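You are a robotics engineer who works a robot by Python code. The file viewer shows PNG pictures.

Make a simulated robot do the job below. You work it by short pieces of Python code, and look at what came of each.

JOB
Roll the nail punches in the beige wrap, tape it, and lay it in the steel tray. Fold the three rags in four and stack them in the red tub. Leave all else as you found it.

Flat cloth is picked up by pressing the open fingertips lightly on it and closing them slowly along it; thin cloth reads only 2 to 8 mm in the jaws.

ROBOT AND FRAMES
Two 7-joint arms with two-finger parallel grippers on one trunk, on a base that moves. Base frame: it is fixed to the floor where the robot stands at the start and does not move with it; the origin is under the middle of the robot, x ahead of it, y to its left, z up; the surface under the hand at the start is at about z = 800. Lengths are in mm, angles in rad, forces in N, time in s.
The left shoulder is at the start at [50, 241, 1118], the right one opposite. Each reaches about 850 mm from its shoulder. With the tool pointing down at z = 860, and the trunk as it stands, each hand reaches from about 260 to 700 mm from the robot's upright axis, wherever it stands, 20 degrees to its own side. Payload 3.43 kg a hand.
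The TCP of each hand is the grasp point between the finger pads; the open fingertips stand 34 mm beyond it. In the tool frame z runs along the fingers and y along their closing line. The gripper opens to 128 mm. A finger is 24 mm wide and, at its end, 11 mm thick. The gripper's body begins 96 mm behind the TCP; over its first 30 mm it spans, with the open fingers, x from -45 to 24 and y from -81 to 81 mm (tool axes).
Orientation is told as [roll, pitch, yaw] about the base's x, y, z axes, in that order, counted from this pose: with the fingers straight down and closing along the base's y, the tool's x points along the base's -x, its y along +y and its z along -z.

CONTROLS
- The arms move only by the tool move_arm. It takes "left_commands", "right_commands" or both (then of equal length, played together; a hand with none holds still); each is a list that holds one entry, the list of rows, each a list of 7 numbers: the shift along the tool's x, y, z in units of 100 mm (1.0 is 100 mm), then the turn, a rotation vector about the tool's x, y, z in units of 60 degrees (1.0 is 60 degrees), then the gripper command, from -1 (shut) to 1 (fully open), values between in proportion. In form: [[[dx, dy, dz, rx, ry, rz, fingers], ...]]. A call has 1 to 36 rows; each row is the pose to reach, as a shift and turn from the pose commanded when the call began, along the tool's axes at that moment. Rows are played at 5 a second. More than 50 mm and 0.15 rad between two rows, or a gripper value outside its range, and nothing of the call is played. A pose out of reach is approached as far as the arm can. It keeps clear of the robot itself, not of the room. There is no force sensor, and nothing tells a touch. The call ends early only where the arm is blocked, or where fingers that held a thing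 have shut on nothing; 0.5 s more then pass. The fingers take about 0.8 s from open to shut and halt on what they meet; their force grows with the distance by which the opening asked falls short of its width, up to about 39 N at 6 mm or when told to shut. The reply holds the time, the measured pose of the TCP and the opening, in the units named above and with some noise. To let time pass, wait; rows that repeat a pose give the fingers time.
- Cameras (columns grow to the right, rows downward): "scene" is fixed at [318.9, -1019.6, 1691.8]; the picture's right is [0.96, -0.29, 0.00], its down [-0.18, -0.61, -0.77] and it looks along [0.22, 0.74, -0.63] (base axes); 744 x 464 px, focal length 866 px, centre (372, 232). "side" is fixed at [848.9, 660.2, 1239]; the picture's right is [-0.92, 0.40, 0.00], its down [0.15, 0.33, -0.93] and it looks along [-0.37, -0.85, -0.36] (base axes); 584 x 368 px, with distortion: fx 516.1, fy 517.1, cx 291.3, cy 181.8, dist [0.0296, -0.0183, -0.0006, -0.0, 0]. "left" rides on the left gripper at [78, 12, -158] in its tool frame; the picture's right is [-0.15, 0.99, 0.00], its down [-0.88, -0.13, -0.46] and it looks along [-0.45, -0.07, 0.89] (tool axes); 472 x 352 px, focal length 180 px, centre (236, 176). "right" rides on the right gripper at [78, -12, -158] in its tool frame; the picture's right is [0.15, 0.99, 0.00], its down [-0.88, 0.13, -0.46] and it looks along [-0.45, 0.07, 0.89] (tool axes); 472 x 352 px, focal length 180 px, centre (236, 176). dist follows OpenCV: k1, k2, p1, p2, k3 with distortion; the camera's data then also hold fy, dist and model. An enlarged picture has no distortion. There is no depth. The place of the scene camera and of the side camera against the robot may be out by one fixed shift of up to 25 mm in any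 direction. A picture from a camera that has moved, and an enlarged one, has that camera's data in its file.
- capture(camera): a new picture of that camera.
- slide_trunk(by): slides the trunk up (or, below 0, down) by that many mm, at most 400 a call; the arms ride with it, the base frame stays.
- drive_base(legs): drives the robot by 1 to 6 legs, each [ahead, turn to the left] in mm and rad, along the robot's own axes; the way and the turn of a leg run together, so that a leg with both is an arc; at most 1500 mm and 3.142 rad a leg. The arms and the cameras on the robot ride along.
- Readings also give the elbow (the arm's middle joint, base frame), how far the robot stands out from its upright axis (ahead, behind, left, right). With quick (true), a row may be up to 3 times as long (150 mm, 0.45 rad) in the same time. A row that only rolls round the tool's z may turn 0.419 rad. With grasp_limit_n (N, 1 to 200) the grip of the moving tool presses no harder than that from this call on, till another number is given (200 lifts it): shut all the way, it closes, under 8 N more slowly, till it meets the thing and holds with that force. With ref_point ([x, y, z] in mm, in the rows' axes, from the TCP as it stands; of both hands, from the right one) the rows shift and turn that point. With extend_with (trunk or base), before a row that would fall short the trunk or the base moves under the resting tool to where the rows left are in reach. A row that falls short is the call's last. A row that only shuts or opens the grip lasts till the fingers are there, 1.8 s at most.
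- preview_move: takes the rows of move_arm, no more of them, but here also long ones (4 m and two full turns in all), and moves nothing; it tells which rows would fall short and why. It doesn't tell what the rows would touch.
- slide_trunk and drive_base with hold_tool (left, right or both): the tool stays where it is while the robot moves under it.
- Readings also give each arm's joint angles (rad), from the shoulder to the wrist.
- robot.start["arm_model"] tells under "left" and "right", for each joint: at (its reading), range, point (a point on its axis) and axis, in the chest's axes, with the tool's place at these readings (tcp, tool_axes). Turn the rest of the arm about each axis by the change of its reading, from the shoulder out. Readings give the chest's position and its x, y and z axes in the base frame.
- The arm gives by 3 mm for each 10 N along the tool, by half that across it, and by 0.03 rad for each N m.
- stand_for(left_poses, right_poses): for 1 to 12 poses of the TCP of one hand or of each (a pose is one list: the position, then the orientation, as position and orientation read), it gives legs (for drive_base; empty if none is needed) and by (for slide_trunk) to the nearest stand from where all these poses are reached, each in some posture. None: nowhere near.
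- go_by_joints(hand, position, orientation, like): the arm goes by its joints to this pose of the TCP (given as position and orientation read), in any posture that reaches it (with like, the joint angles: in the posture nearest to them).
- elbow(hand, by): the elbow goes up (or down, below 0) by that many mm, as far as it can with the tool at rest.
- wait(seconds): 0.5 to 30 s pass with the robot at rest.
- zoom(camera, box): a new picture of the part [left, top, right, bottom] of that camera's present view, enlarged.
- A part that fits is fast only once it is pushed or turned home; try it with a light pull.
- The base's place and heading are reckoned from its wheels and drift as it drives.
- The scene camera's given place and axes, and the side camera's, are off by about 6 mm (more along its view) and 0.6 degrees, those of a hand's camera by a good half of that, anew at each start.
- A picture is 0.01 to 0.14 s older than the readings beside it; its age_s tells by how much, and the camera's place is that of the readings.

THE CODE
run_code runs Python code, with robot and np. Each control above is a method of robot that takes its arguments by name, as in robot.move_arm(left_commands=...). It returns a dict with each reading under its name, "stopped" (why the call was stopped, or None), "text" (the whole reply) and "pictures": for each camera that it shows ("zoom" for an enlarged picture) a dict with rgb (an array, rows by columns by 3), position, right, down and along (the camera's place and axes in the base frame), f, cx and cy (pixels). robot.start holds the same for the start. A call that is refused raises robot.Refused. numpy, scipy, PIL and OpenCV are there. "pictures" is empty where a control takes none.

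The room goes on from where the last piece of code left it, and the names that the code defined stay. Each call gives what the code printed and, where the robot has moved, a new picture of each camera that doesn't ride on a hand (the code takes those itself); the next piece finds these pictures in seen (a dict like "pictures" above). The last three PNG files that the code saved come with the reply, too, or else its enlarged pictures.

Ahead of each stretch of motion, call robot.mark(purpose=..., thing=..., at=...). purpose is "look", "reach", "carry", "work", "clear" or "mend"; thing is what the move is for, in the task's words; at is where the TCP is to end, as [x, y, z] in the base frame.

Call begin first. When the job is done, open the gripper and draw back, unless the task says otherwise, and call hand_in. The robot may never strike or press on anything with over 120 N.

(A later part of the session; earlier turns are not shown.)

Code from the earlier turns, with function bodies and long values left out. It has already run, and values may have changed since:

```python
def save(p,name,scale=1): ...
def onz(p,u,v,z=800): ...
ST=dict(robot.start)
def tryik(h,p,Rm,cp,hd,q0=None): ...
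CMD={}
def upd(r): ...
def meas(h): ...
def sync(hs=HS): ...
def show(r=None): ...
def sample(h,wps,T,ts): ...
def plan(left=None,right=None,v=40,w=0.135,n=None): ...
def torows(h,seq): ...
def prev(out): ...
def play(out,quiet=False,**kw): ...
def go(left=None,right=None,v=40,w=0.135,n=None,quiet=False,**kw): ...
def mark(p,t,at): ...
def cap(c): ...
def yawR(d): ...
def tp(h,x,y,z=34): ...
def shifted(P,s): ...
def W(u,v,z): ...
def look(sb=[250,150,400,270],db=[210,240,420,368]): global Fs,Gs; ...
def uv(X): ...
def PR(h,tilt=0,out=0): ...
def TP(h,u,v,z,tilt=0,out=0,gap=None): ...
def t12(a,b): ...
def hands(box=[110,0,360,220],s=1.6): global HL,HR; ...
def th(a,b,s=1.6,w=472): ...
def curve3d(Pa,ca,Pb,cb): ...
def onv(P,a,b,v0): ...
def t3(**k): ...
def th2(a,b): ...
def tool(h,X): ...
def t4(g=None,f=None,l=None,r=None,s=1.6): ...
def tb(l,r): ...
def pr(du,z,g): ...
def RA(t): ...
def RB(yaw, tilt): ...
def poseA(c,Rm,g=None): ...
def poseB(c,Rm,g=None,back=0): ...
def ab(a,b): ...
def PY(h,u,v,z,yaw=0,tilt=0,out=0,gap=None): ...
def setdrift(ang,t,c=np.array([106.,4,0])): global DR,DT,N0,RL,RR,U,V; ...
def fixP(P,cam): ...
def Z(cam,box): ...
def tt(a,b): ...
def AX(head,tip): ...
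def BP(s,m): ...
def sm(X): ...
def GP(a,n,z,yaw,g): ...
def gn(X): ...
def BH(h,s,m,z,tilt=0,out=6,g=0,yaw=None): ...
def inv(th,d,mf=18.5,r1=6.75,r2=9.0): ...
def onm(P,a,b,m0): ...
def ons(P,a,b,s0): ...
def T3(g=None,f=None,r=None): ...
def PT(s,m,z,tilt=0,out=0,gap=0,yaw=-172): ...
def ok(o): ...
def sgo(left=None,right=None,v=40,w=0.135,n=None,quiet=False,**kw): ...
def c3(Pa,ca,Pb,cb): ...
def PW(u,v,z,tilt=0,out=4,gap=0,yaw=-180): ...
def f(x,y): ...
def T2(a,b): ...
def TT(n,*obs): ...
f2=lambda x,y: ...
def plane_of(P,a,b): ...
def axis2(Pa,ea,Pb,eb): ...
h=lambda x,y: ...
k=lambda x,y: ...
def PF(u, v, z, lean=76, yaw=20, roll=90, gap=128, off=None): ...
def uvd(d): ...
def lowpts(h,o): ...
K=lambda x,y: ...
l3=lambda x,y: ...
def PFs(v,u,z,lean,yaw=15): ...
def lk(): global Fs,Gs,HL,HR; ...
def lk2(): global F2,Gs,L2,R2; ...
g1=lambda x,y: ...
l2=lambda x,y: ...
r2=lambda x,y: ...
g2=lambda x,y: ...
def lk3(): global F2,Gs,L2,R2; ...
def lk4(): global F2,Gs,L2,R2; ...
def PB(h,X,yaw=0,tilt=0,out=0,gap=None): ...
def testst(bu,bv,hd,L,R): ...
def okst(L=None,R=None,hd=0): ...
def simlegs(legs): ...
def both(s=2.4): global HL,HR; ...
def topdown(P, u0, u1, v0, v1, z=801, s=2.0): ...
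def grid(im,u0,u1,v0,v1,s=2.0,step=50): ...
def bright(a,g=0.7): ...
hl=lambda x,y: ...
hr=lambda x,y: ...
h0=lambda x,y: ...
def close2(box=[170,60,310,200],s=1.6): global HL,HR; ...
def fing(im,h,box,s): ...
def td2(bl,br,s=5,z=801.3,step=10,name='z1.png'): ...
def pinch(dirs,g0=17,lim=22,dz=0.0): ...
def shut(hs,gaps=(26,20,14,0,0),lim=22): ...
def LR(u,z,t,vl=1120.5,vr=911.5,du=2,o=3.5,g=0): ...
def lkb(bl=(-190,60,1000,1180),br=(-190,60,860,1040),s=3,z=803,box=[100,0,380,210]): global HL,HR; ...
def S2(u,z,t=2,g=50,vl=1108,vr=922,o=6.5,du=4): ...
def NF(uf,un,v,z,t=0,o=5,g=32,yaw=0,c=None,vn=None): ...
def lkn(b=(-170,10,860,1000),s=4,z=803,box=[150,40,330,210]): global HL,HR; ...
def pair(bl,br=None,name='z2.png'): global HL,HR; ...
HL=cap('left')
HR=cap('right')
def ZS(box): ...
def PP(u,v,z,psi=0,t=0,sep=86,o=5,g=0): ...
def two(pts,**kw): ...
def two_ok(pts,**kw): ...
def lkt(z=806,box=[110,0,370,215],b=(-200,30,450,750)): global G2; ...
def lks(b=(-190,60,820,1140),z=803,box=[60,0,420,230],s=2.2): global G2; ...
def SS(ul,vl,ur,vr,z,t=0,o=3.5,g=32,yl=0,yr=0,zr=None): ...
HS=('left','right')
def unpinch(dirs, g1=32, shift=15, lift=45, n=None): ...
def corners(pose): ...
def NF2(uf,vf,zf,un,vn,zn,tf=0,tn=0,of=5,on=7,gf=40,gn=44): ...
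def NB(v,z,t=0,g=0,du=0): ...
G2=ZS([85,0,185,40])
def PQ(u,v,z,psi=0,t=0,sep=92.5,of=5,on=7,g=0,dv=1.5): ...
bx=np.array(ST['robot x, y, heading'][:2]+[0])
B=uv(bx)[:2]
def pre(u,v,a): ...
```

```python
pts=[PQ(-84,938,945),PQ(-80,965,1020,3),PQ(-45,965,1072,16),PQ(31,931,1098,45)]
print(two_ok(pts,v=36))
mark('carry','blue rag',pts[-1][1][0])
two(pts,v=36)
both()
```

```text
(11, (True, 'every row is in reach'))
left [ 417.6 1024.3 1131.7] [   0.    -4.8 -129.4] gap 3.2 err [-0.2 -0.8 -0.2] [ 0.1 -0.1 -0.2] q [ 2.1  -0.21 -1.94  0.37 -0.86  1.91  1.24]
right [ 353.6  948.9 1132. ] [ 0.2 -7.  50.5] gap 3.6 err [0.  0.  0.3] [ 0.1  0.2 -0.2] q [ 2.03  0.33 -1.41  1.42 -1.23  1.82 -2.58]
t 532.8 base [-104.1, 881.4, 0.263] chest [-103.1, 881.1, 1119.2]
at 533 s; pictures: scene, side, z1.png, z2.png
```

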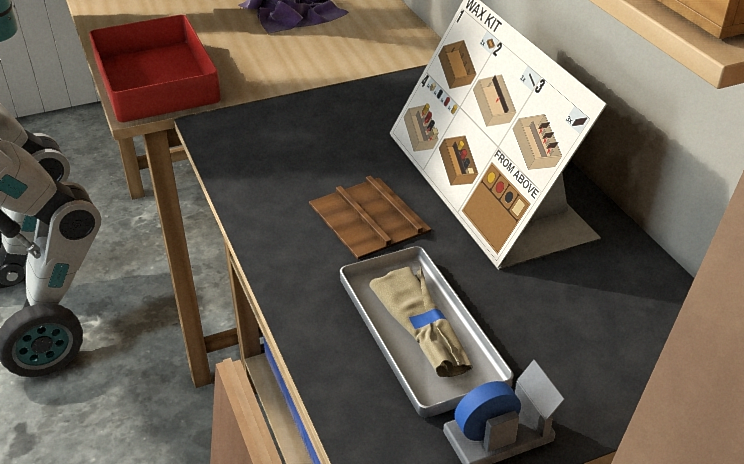

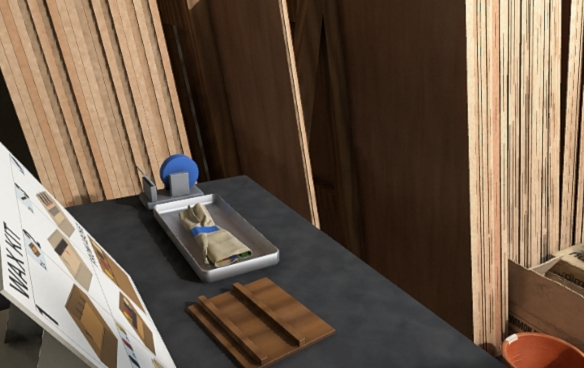

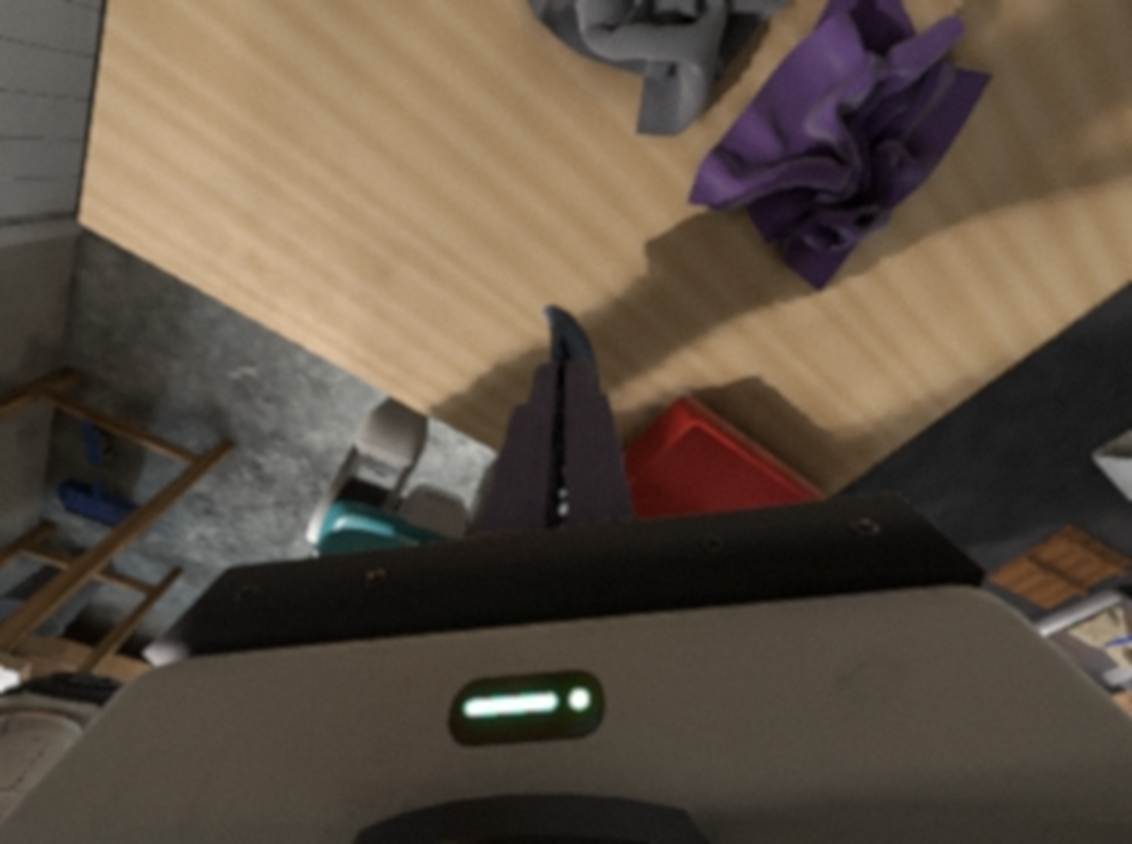

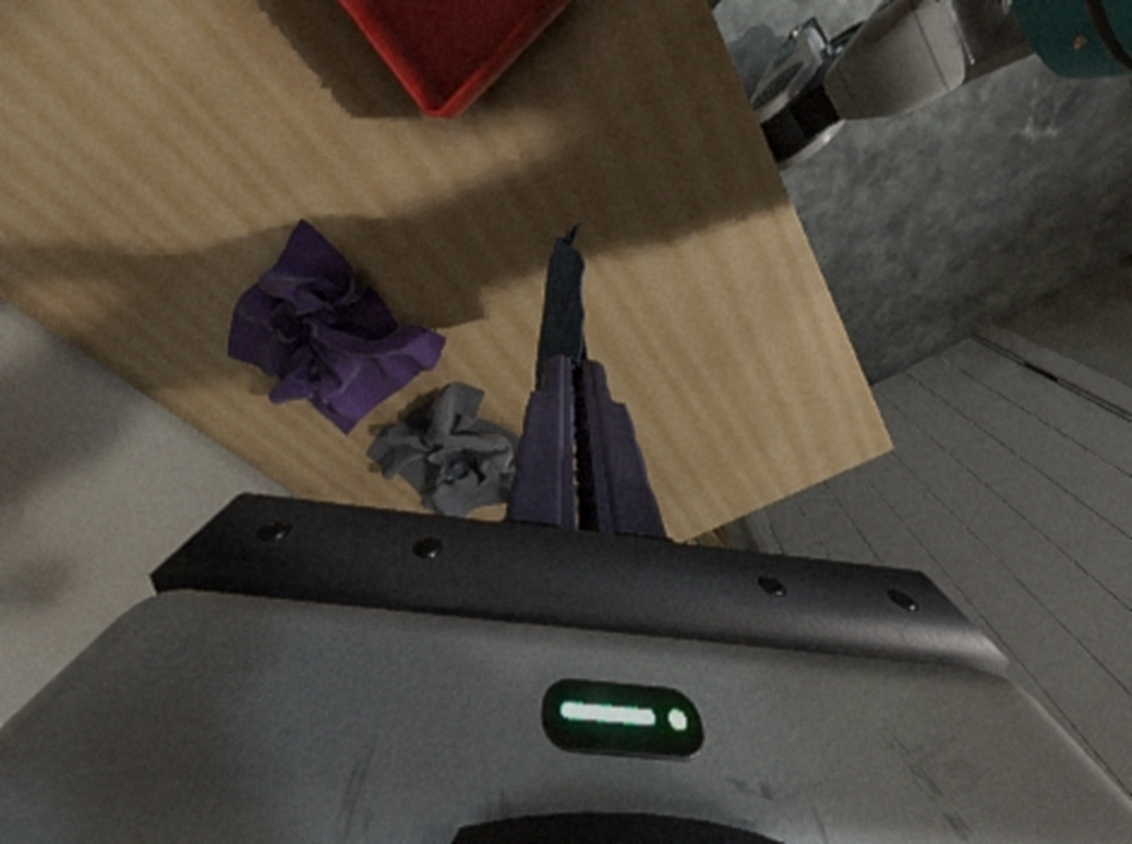

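```python
PL1=Z('left',[270,0,430,125]);PR1=Z('right',[85,80,235,225])
mark('carry','blue rag',W(-122,561,1132))
r=robot.drive_base(legs=[[0,-0.79]]);upd(r);sync();show(r)
print(uv(tp('left',0,0)),uv(tp('right',0,0)))
lkt()
```

```text
left [ 360.7  603.3 1131.9] [ 1.000e-01 -4.800e+00 -1.758e+02] gap 3.2 err [0. 0. 0.] [0. 0. 0.] q [ 2.1  -0.2  -1.94  0.38 -0.86  1.91  1.24]
right [ 261.2  597.6 1131.9] [ 0.1 -7.1  4.1] gap 3.6 err [0. 0. 0.] [0. 0. 0.] q [ 2.03  0.33 -1.4   1.42 -1.23  1.82 -2.58]
t 538.0 base [-104.5, 879.3, -0.548] chest [-102.9, 880.9, 1119.2]
[ -35.5  551.3 1098. ] [-128.   555.5 1098.2]
at 539 s; pictures: scene, side, z2.png, z3.png, z1.png
```

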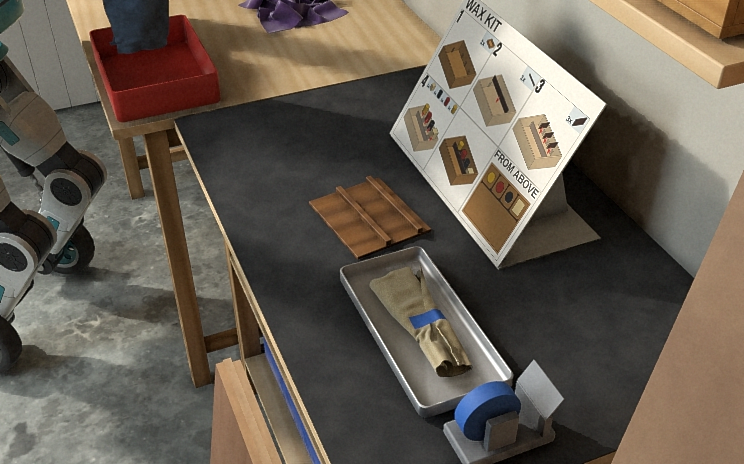

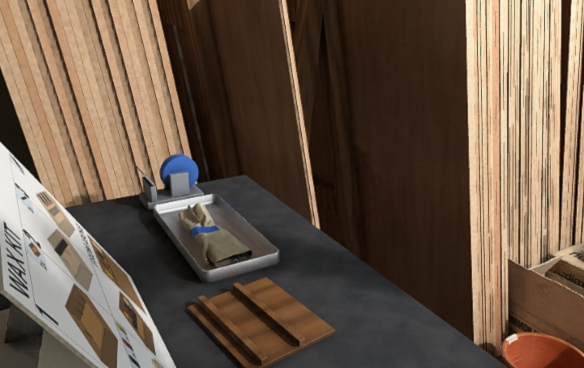

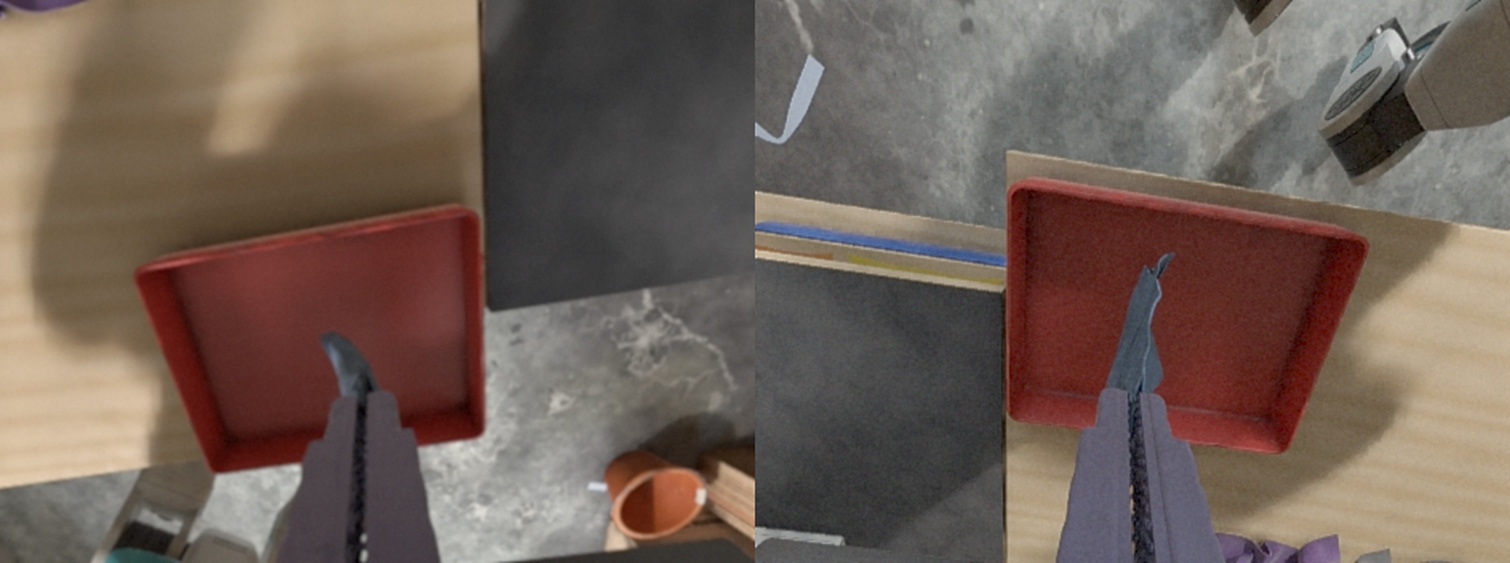

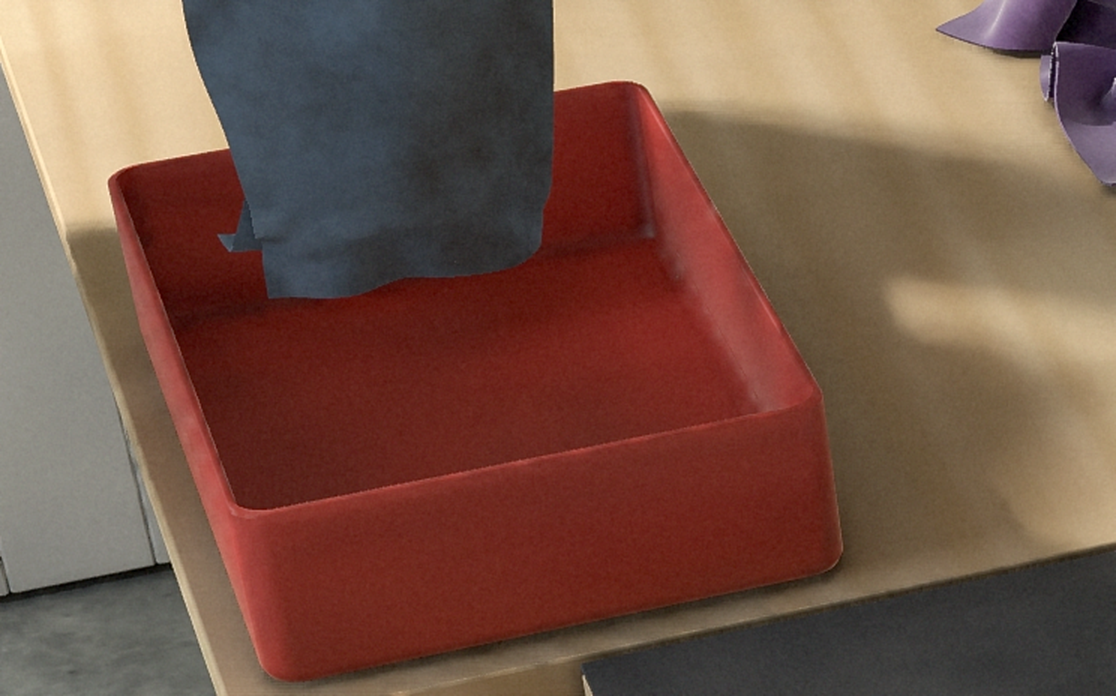

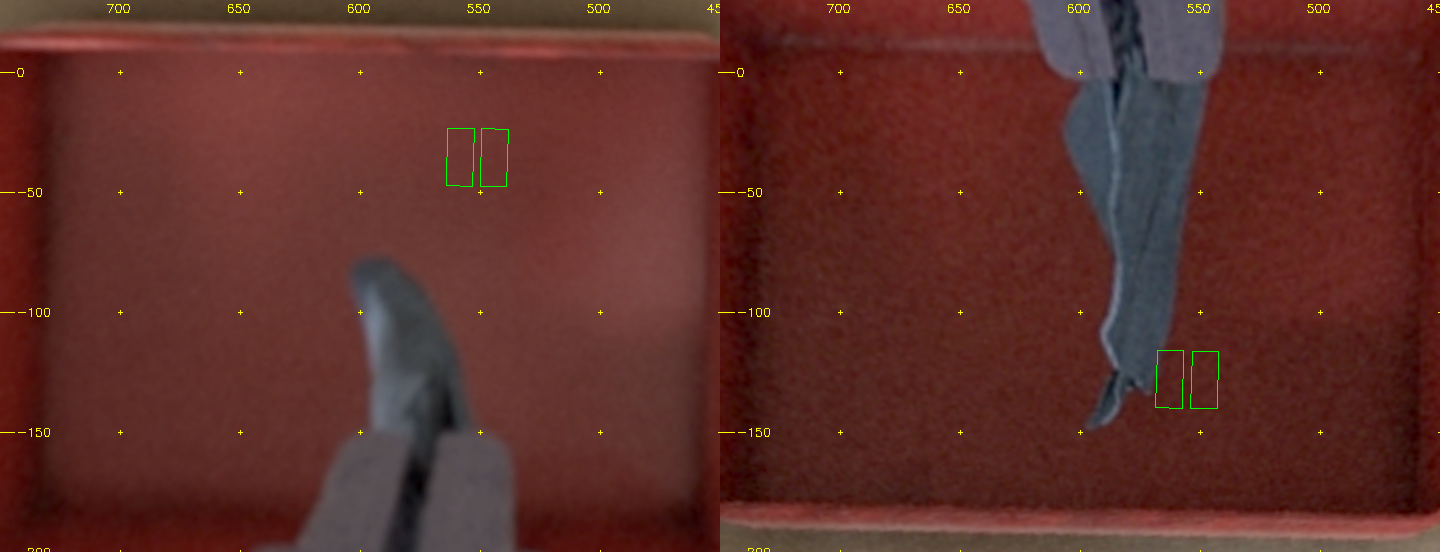

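```python
s=HL['rgb'].shape[1]/755
print(HL['rgb'].shape,G2['rgb'].shape)
for n,(x,y) in dict(fl=(137,268),fr=(474,206),nl=(213,470),nr=(484,434)).items(): print('L',n,uv(onz(HL,x*s,y*s,863.5)))
for n,(x,y) in dict(nr=(1012-755,179),nl=(1368-755,240),fr=(1008-755,419),fl=(1287-755,452)).items(): print('R',n,uv(onz(HR,x*s,y*s,863.5)))
TT('near bottom corner',(G2,267/1.5,297/1.5),(HR,(1150-755)*s,266*s))
TT('dogear',(G2,218/1.5,235/1.5),(HR,(1172-755)*s,254*s))
TT('fold bottom',(G2,541/1.5,250/1.5),(HL,328*s,335*s))
for (x,y) in [(267,297),(340,297),(420,278),(500,272),(541,250)]:
    print([uv(onv(G2,x/1.5,y/1.5,v)) for v in (560,575)])
```

```text
(352, 472, 3) (464, 744, 3)
L fl [ 19.6 732.9 863.5]
L fr [ 17.2 453.7 863.5]
L nl [-182.6  738.9  863.5]
L nr [-190.1  454.2  863.5]
R nr [-195.   458.8  863.5]
R nl [-186.7  743.5  863.5]
R fr [ 16.  452.1 863.5]
R fl [ 18.4 742.7 863.5]
near bottom corner [-151.   571.3  885.6] [0.7, 0.7]
dogear [-163.7  584.9  905.7] [0.9, 0.9]
fold bottom [-54.4 585.5 878.7] [4.3, 4.3]
[array([-547.9,  559.5,  891.1]), array([-545. ,  574.3,  883.6])]
[array([-522.9,  557. ,  885.9]), array([-519.8,  571.8,  878.4])]
[array([-493.9,  554.1,  887.5]), array([-490.5,  568.9,  879.9])]
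[array([-465.6,  551.3,  884. ]), array([-461.9,  566. ,  876.4])]
[array([-449.8,  549.7,  889.6]), array([-446. ,  564.4,  882. ])]
at 539 s; pictures: none, as the robot has not moved
```

```python
uc=-77
pts=[PQ(uc,510,1050,0.5),PQ(uc,512,1018,0.5),PQ(uc,545,1008,0.5),PQ(uc,588,985,0.5),PQ(uc,652,930,0.5),PQ(uc,700,883,0.5)]
print(two_ok(pts,v=[28,18,16,20,24,22]))
mark('work','blue rag',pts[-1][1][0])
two(pts,v=[28,18,16,20,24,22])
lkt()
```

```text
(19, (False, 'left hand would fall short: row 1, 2, 3, 4, 5 (row 1: the arm is stretched; short by 18.0 mm and 0.0 rad; another posture of the arm reaches the last pose; with extend_with the robot looks for a place from which the rows are in reach)'))
Traceback (most recent call last):
  File "code307", line 6, in <module>
    two(pts,v=[28,18,16,20,24,22])
    ~~~^^^^^^^^^^^^^^^^^^^^^^^^^^^
  File "code283", line 10, in two
    def two(pts,**kw): return sgo(left=[p[0] for p in pts],right=[p[1] for p in pts],**kw)
                              ~~~^^^^^^^^^^^^^^^^^^^^^^^^^^^^^^^^^^^^^^^^^^^^^^^^^^^^^^^^^
  File "code194", line 10, in sgo
    if not g: raise Exception('preview: '+t)
              ^^^^^^^^^^^^^^^^^^^^^^^^^^^^^^
Exception: preview: left hand would fall short: row 1, 2, 3, 4, 5 (row 1: the arm is stretched; short by 18.0 mm and 0.0 rad; another posture of the arm reaches the last pose; with extend_with the robot looks for a place from which the rows are in reach)
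at 539 s; pictures: scene, side
```

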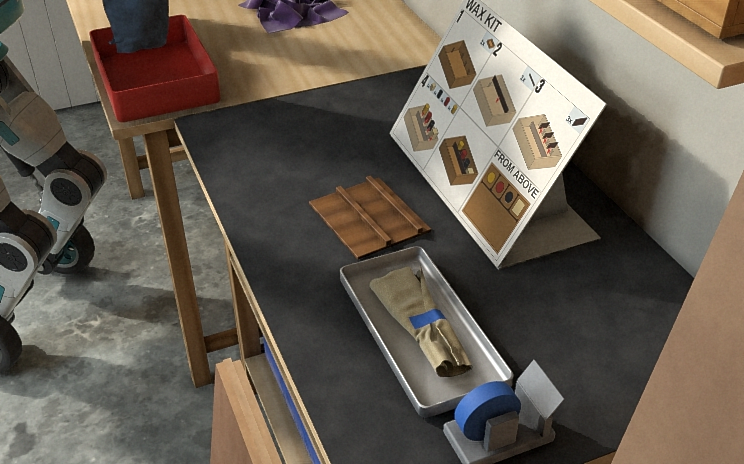

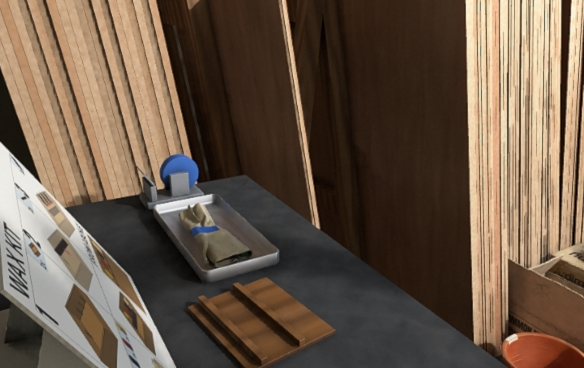

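```python
for t0 in (8,11,14):
    pts=[PQ(uc,522,1052,0.5,t0),PQ(uc,518,1018,0.5,t0),PQ(uc,547,1008,0.5,t0),PQ(uc,588,985,0.5,t0*0.8),PQ(uc,652,930,0.5,t0*0.5),PQ(uc,700,883,0.5,3)]
    res=two_ok(pts,v=[28,18,16,20,24,22]);print(t0,res)
    if res[1][0]: break
if res[1][0]:
    mark('work','blue rag',pts[-1][1][0])
    two(pts,v=[28,18,16,20,24,22])
    lkt()
```

```text
8 (16, (True, 'every row is in reach'))
left [350.4 753.7 916.9] [   3.2   -5.1 -173.9] gap 3.2 err [-0.1  0.5  0.1] [-0.2  0.1  0.2] q [ 2.08  0.54 -2.14  1.74 -1.08  1.17  1.64]
right [251.5 743.6 916.2] [-3.  -6.8  6.5] gap 3.6 err [ 0.2 -0.2 -0.5] [ 0.   0.2 -0.1] q [ 1.74  0.06 -1.63  1.74 -1.54  1.48 -2.11]
t 542.4 base [-104.5, 879.3, -0.55] chest [-102.9, 880.9, 1118.7]
at 542 s; pictures: scene, side, z2.png, z3.png, z1.png
```

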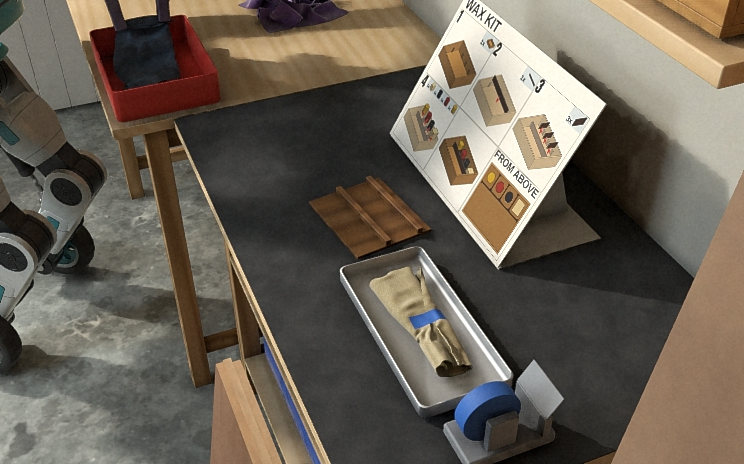

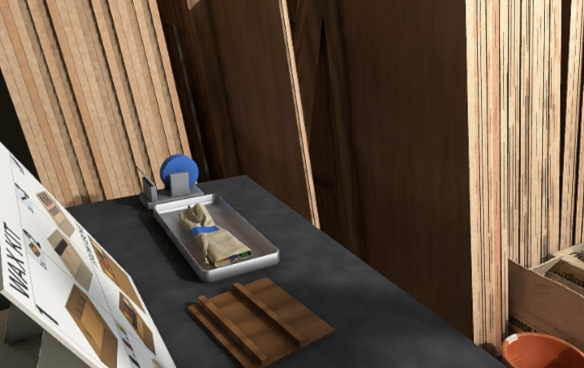

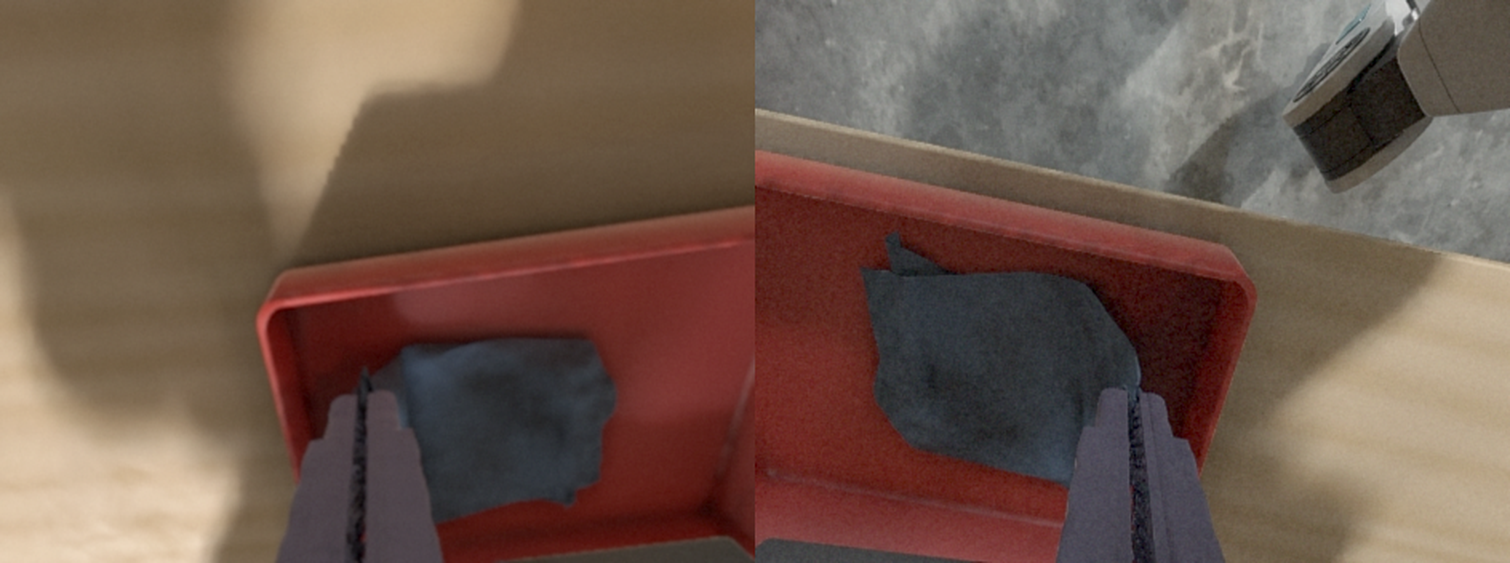

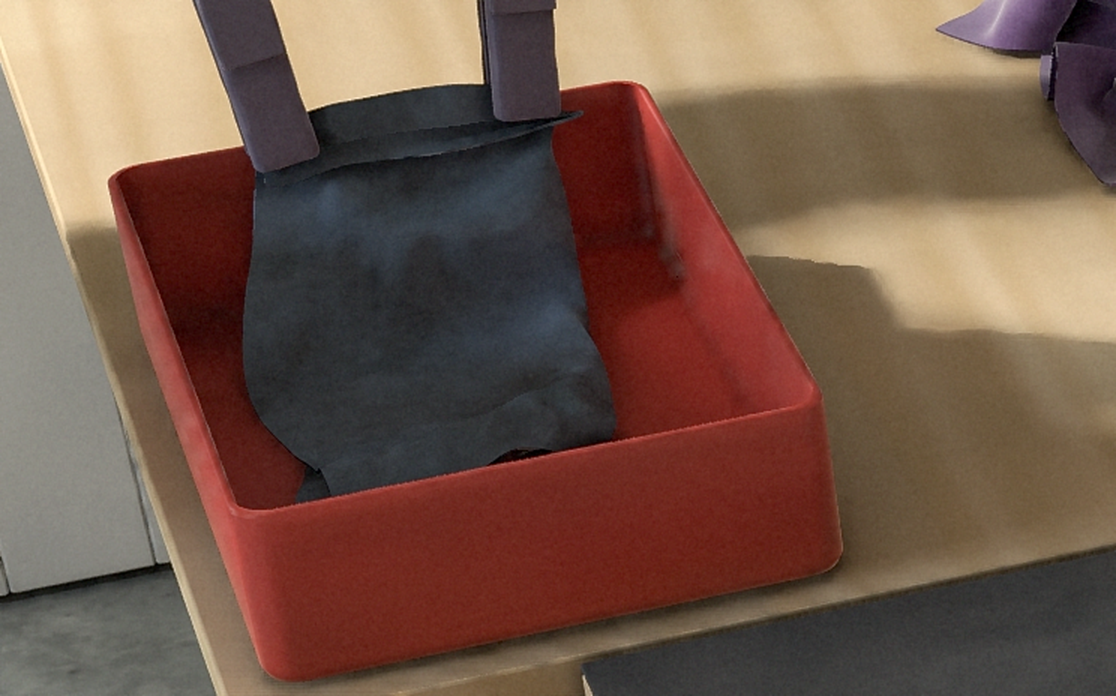

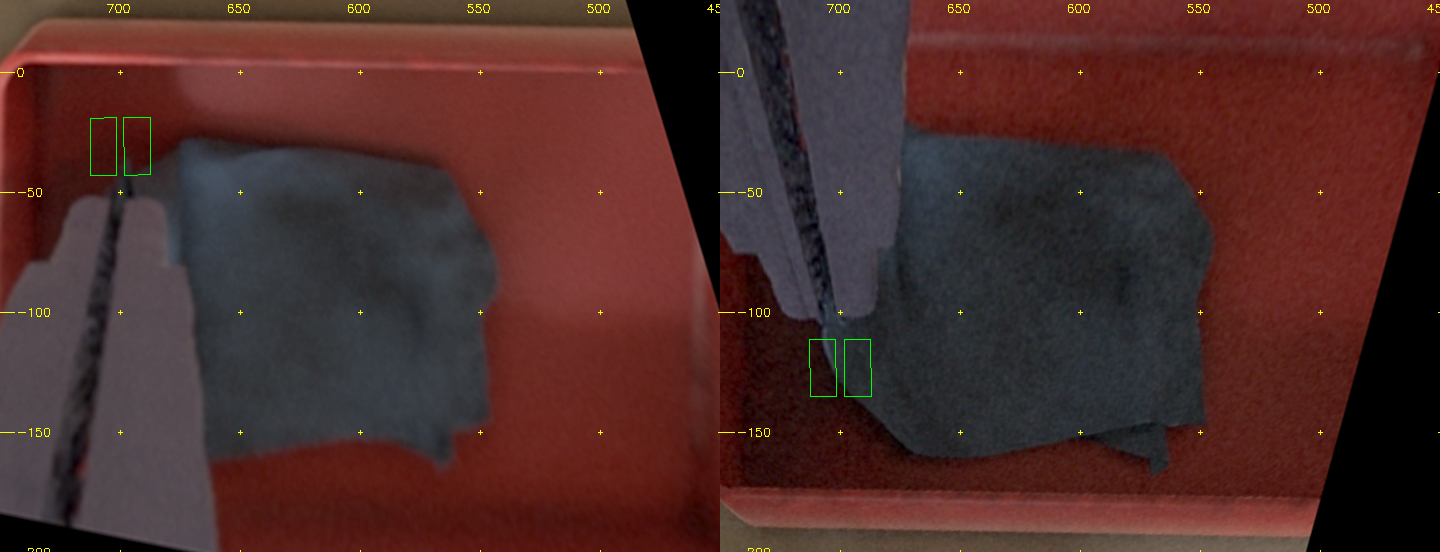

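```python
pts=[PQ(uc,655,932,0.5,8),PQ(uc,590,992,0.5,15),PQ(uc,530,1030,0.5,22),PQ(uc,500,1034,0.5,24)]
res=two_ok(pts,v=30);print(res)
if res[1][0]:
    mark('mend','blue rag',pts[-1][1][0])
    two(pts,v=30)
    lkt()
```

```text
(10, (True, 'every row is in reach'))
left [ 369.4  566.1 1064.8] [  24.1   -4.4 -175.8] gap 3.2 err [ 0.2  0.  -0.1] [ 0.  -0.2  0. ] q [ 2.08  0.21 -1.89  1.17 -0.93  1.18  1.5 ]
right [ 269.5  557.1 1064.9] [-24.2  -6.4   9.1] gap 3.6 err [-0.5  0.4  0.1] [-0. -0.  0.] q [ 2.08  0.29 -1.68  1.64 -1.49  1.74 -2.54]
t 544.9 base [-104.5, 879.3, -0.548] chest [-102.7, 881.3, 1119.0]
at 545 s; pictures: scene, side, z2.png, z3.png, z1.png
```

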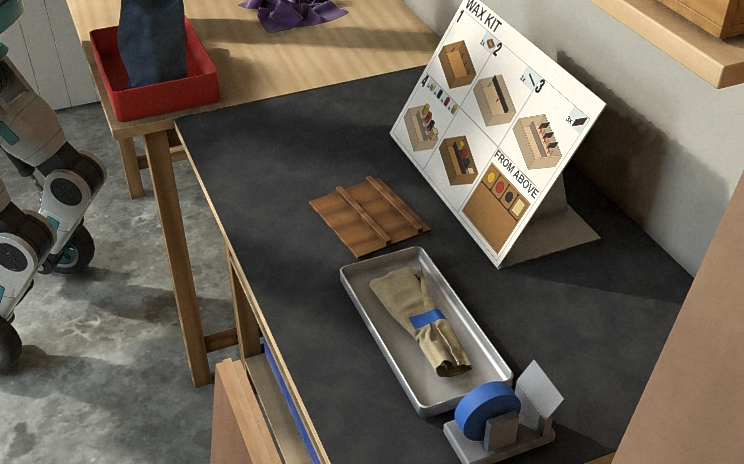

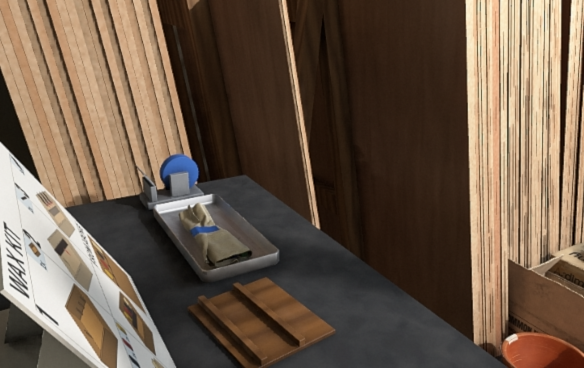

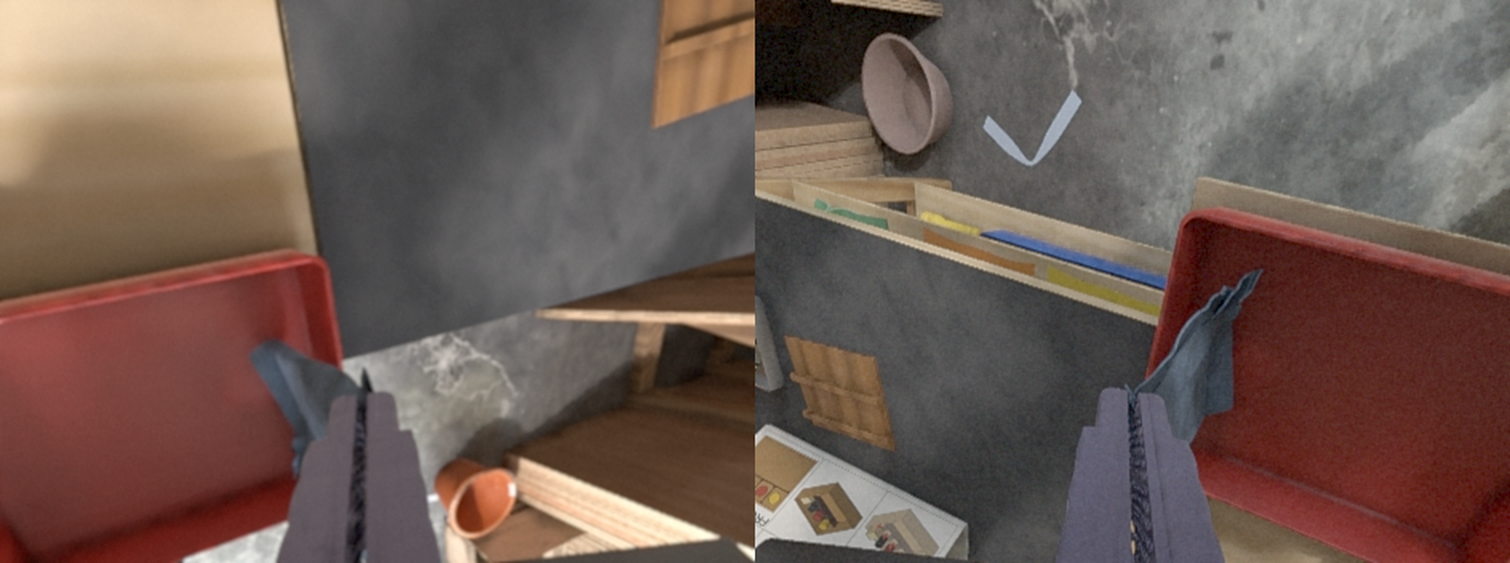

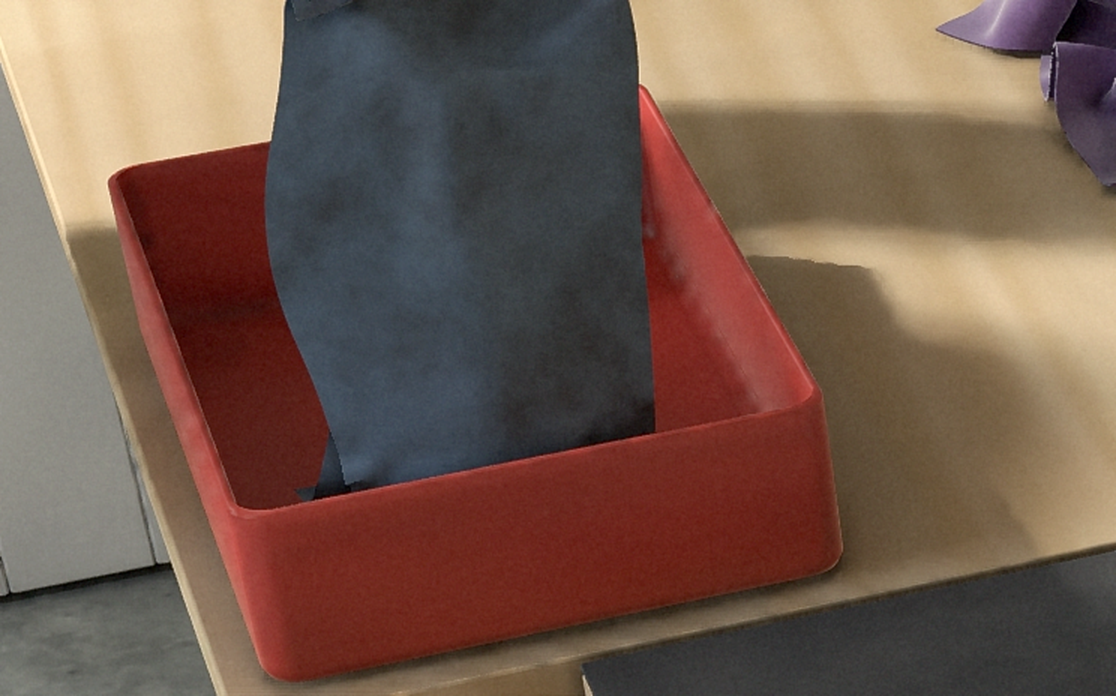

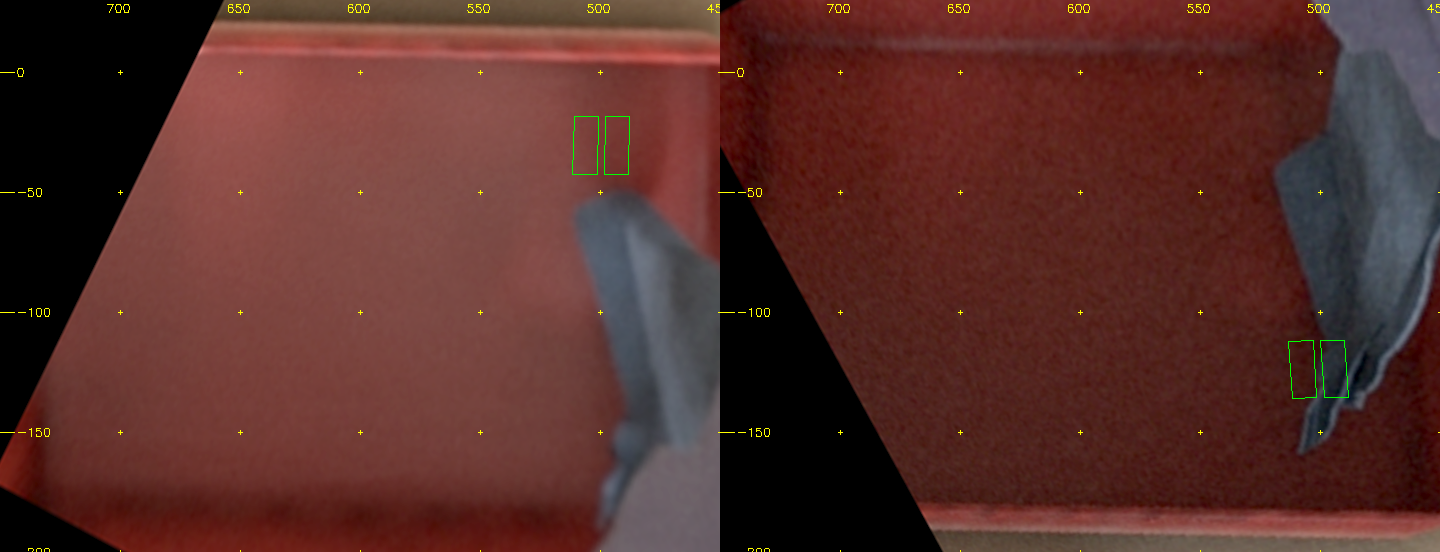

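```python
s=HL['rgb'].shape[1]/755
TT('fold corner',(HL,250*s,356*s),(HR,(1232-755)*s,408*s))
TT('dogear',(HL,296*s,478*s),(HR,(1262-755)*s,270*s))
TT('near corner',(G2,345/1.5,484/1.5),(HR,(1224-755)*s,287*s))
TT('dogear',(G2,297/1.5,492/1.5),(HR,(1262-755)*s,270*s))
```

```text
fold corner [-51.1 517.7 829.5] [4.0, 4.0]
dogear [-164.5  509.6  845. ] [4.1, 4.1]
near corner [-147.1  491.8  849.2] [1.3, 1.3]
dogear [-162.1  512.9  838.3] [1.5, 1.5]
at 545 s; pictures: none, as the robot has not moved
```

```python
pts=[PQ(uc,504,1017,0.5,24),PQ(uc,545,1010,0.5,22),PQ(uc,592,1001,0.5,18),PQ(uc,627,974,0.5,14),PQ(uc,674,925,0.5,8),PQ(uc,704,885,0.5,4)]
vv=[14,18,20,22,24,22]
res=two_ok(pts,v=vv);print(res)
if res[1][0]:
    mark('work','blue rag',pts[-1][1][0])
    two(pts,v=vv)
    lkt()
```

```text
(16, (True, 'every row is in reach'))
left [349.8 758.  918.9] [   4.    -4.8 -174.1] gap 3.2 err [-0.2  0.3  0.1] [ 0.  -0.2 -0. ] q [ 2.09  0.56 -2.14  1.78 -1.1   1.16  1.65]
right [251.2 748.1 918. ] [-4.2 -6.7  6.6] gap 3.6 err [ 0.4 -0.3 -0.7] [-0.2  0.3 -0.2] q [ 1.8   0.03 -1.68  1.74 -1.5   1.44 -2.1 ]
t 550.4 base [-104.5, 879.3, -0.55] chest [-102.8, 881.0, 1119.3]
at 550 s; pictures: scene, side, z2.png, z3.png, z1.png
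```

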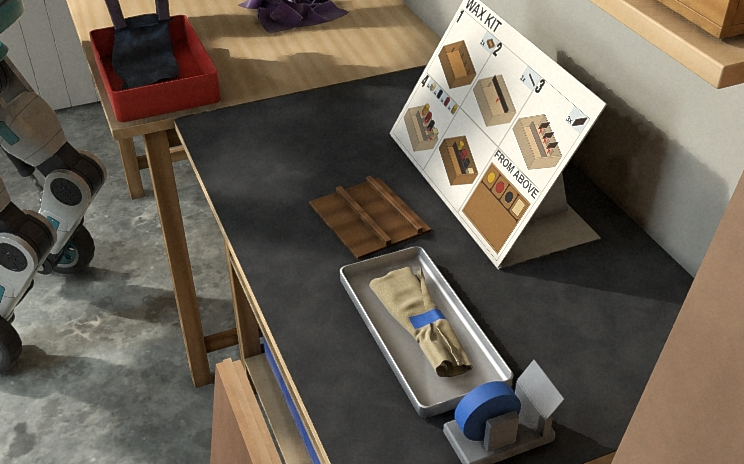

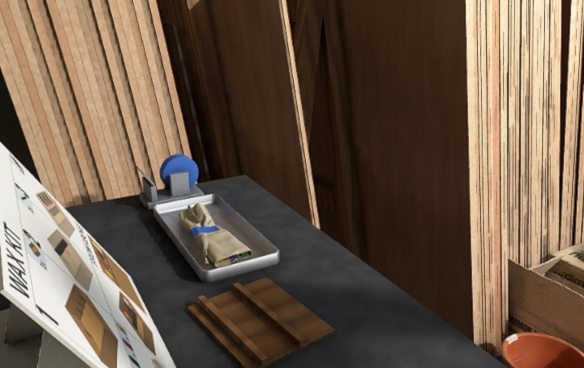

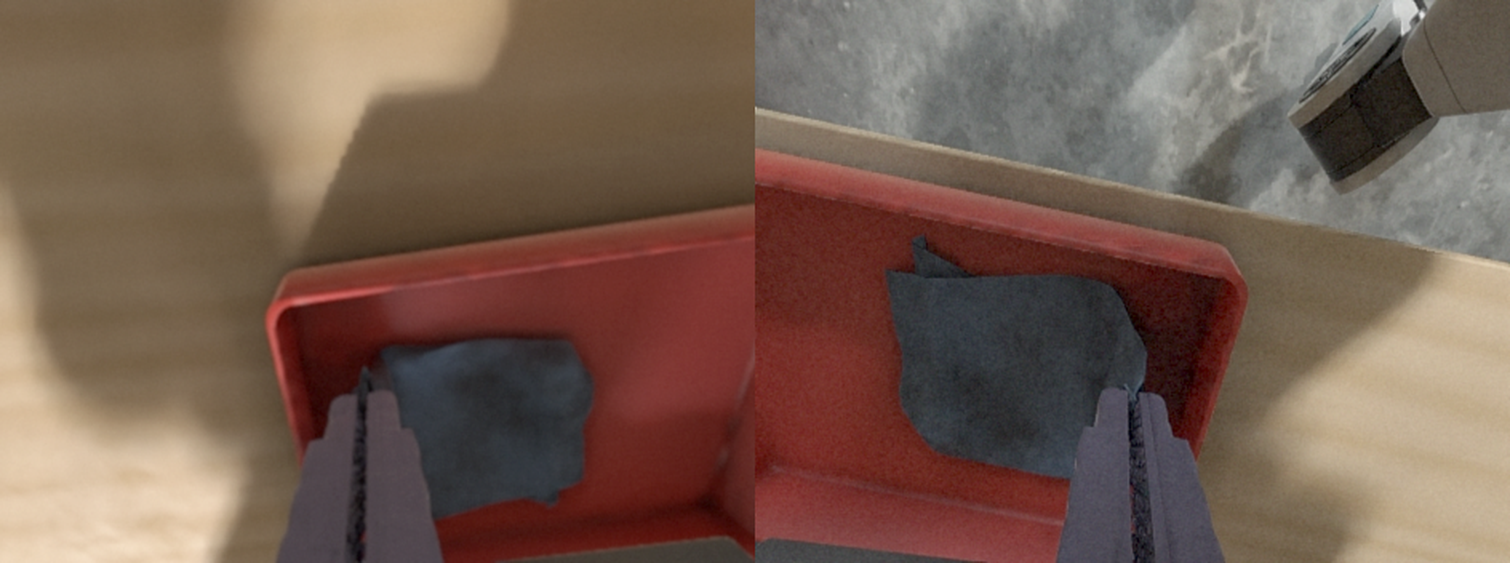

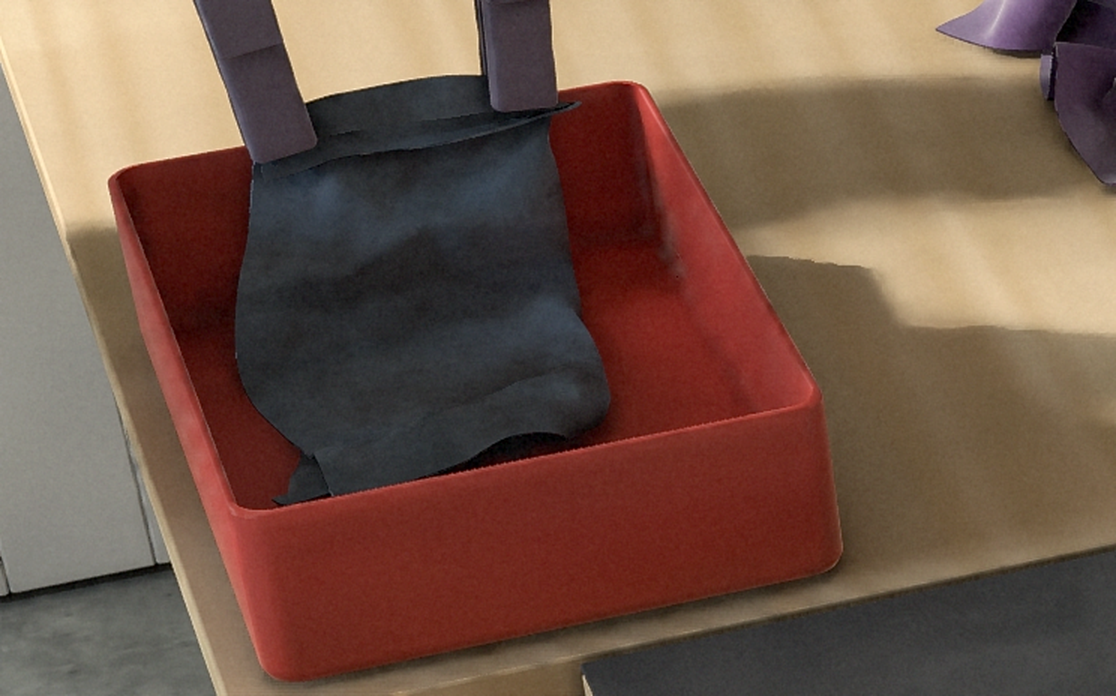

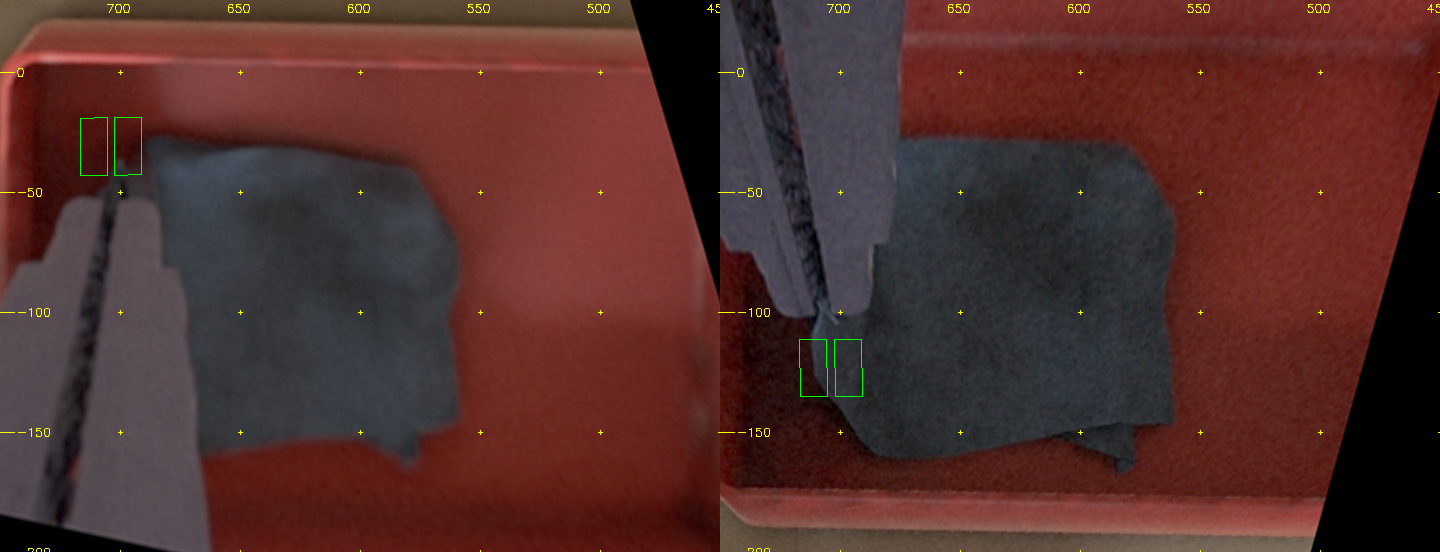

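```python
x0=560
pts=[PQ(uc,x0+113,884,0.5,2),PQ(uc-1,x0+70,858,0.5,0),PQ(uc-2,x0+47,830,0.5,0),PQ(uc-2,x0+42,815,0.5,0),PQ(uc-2,x0+42,809,0.5,0)]
vv=[20,22,18,10,6]
res=two_ok(pts,v=vv);print(res)
if res[1][0]:
    mark('work','blue rag',pts[-1][1][0])
    two(pts,v=vv)
    lkt(z=808)
```

```text
(10, (True, 'every row is in reach'))
left [357.9 653.5 844.3] [   0.    -4.8 -173.8] gap 3.2 err [-0.6 -0.2  1.4] [ 0.  -0.2 -0. ] q [ 1.82  0.17 -2.12  1.28 -1.07  1.18  1.58]
right [259.3 643.9 843.2] [-0.2 -7.   6.3] gap 3.6 err [ 0.  -0.5  0.5] [-0.2 -0.   0. ] q [ 1.64  0.32 -1.78  1.76 -1.63  1.29 -2.34]
t 552.8 base [-104.5, 879.3, -0.55] chest [-103.1, 881.1, 1119.4]
at 553 s; pictures: scene, side, z2.png, z3.png, z1.png
```

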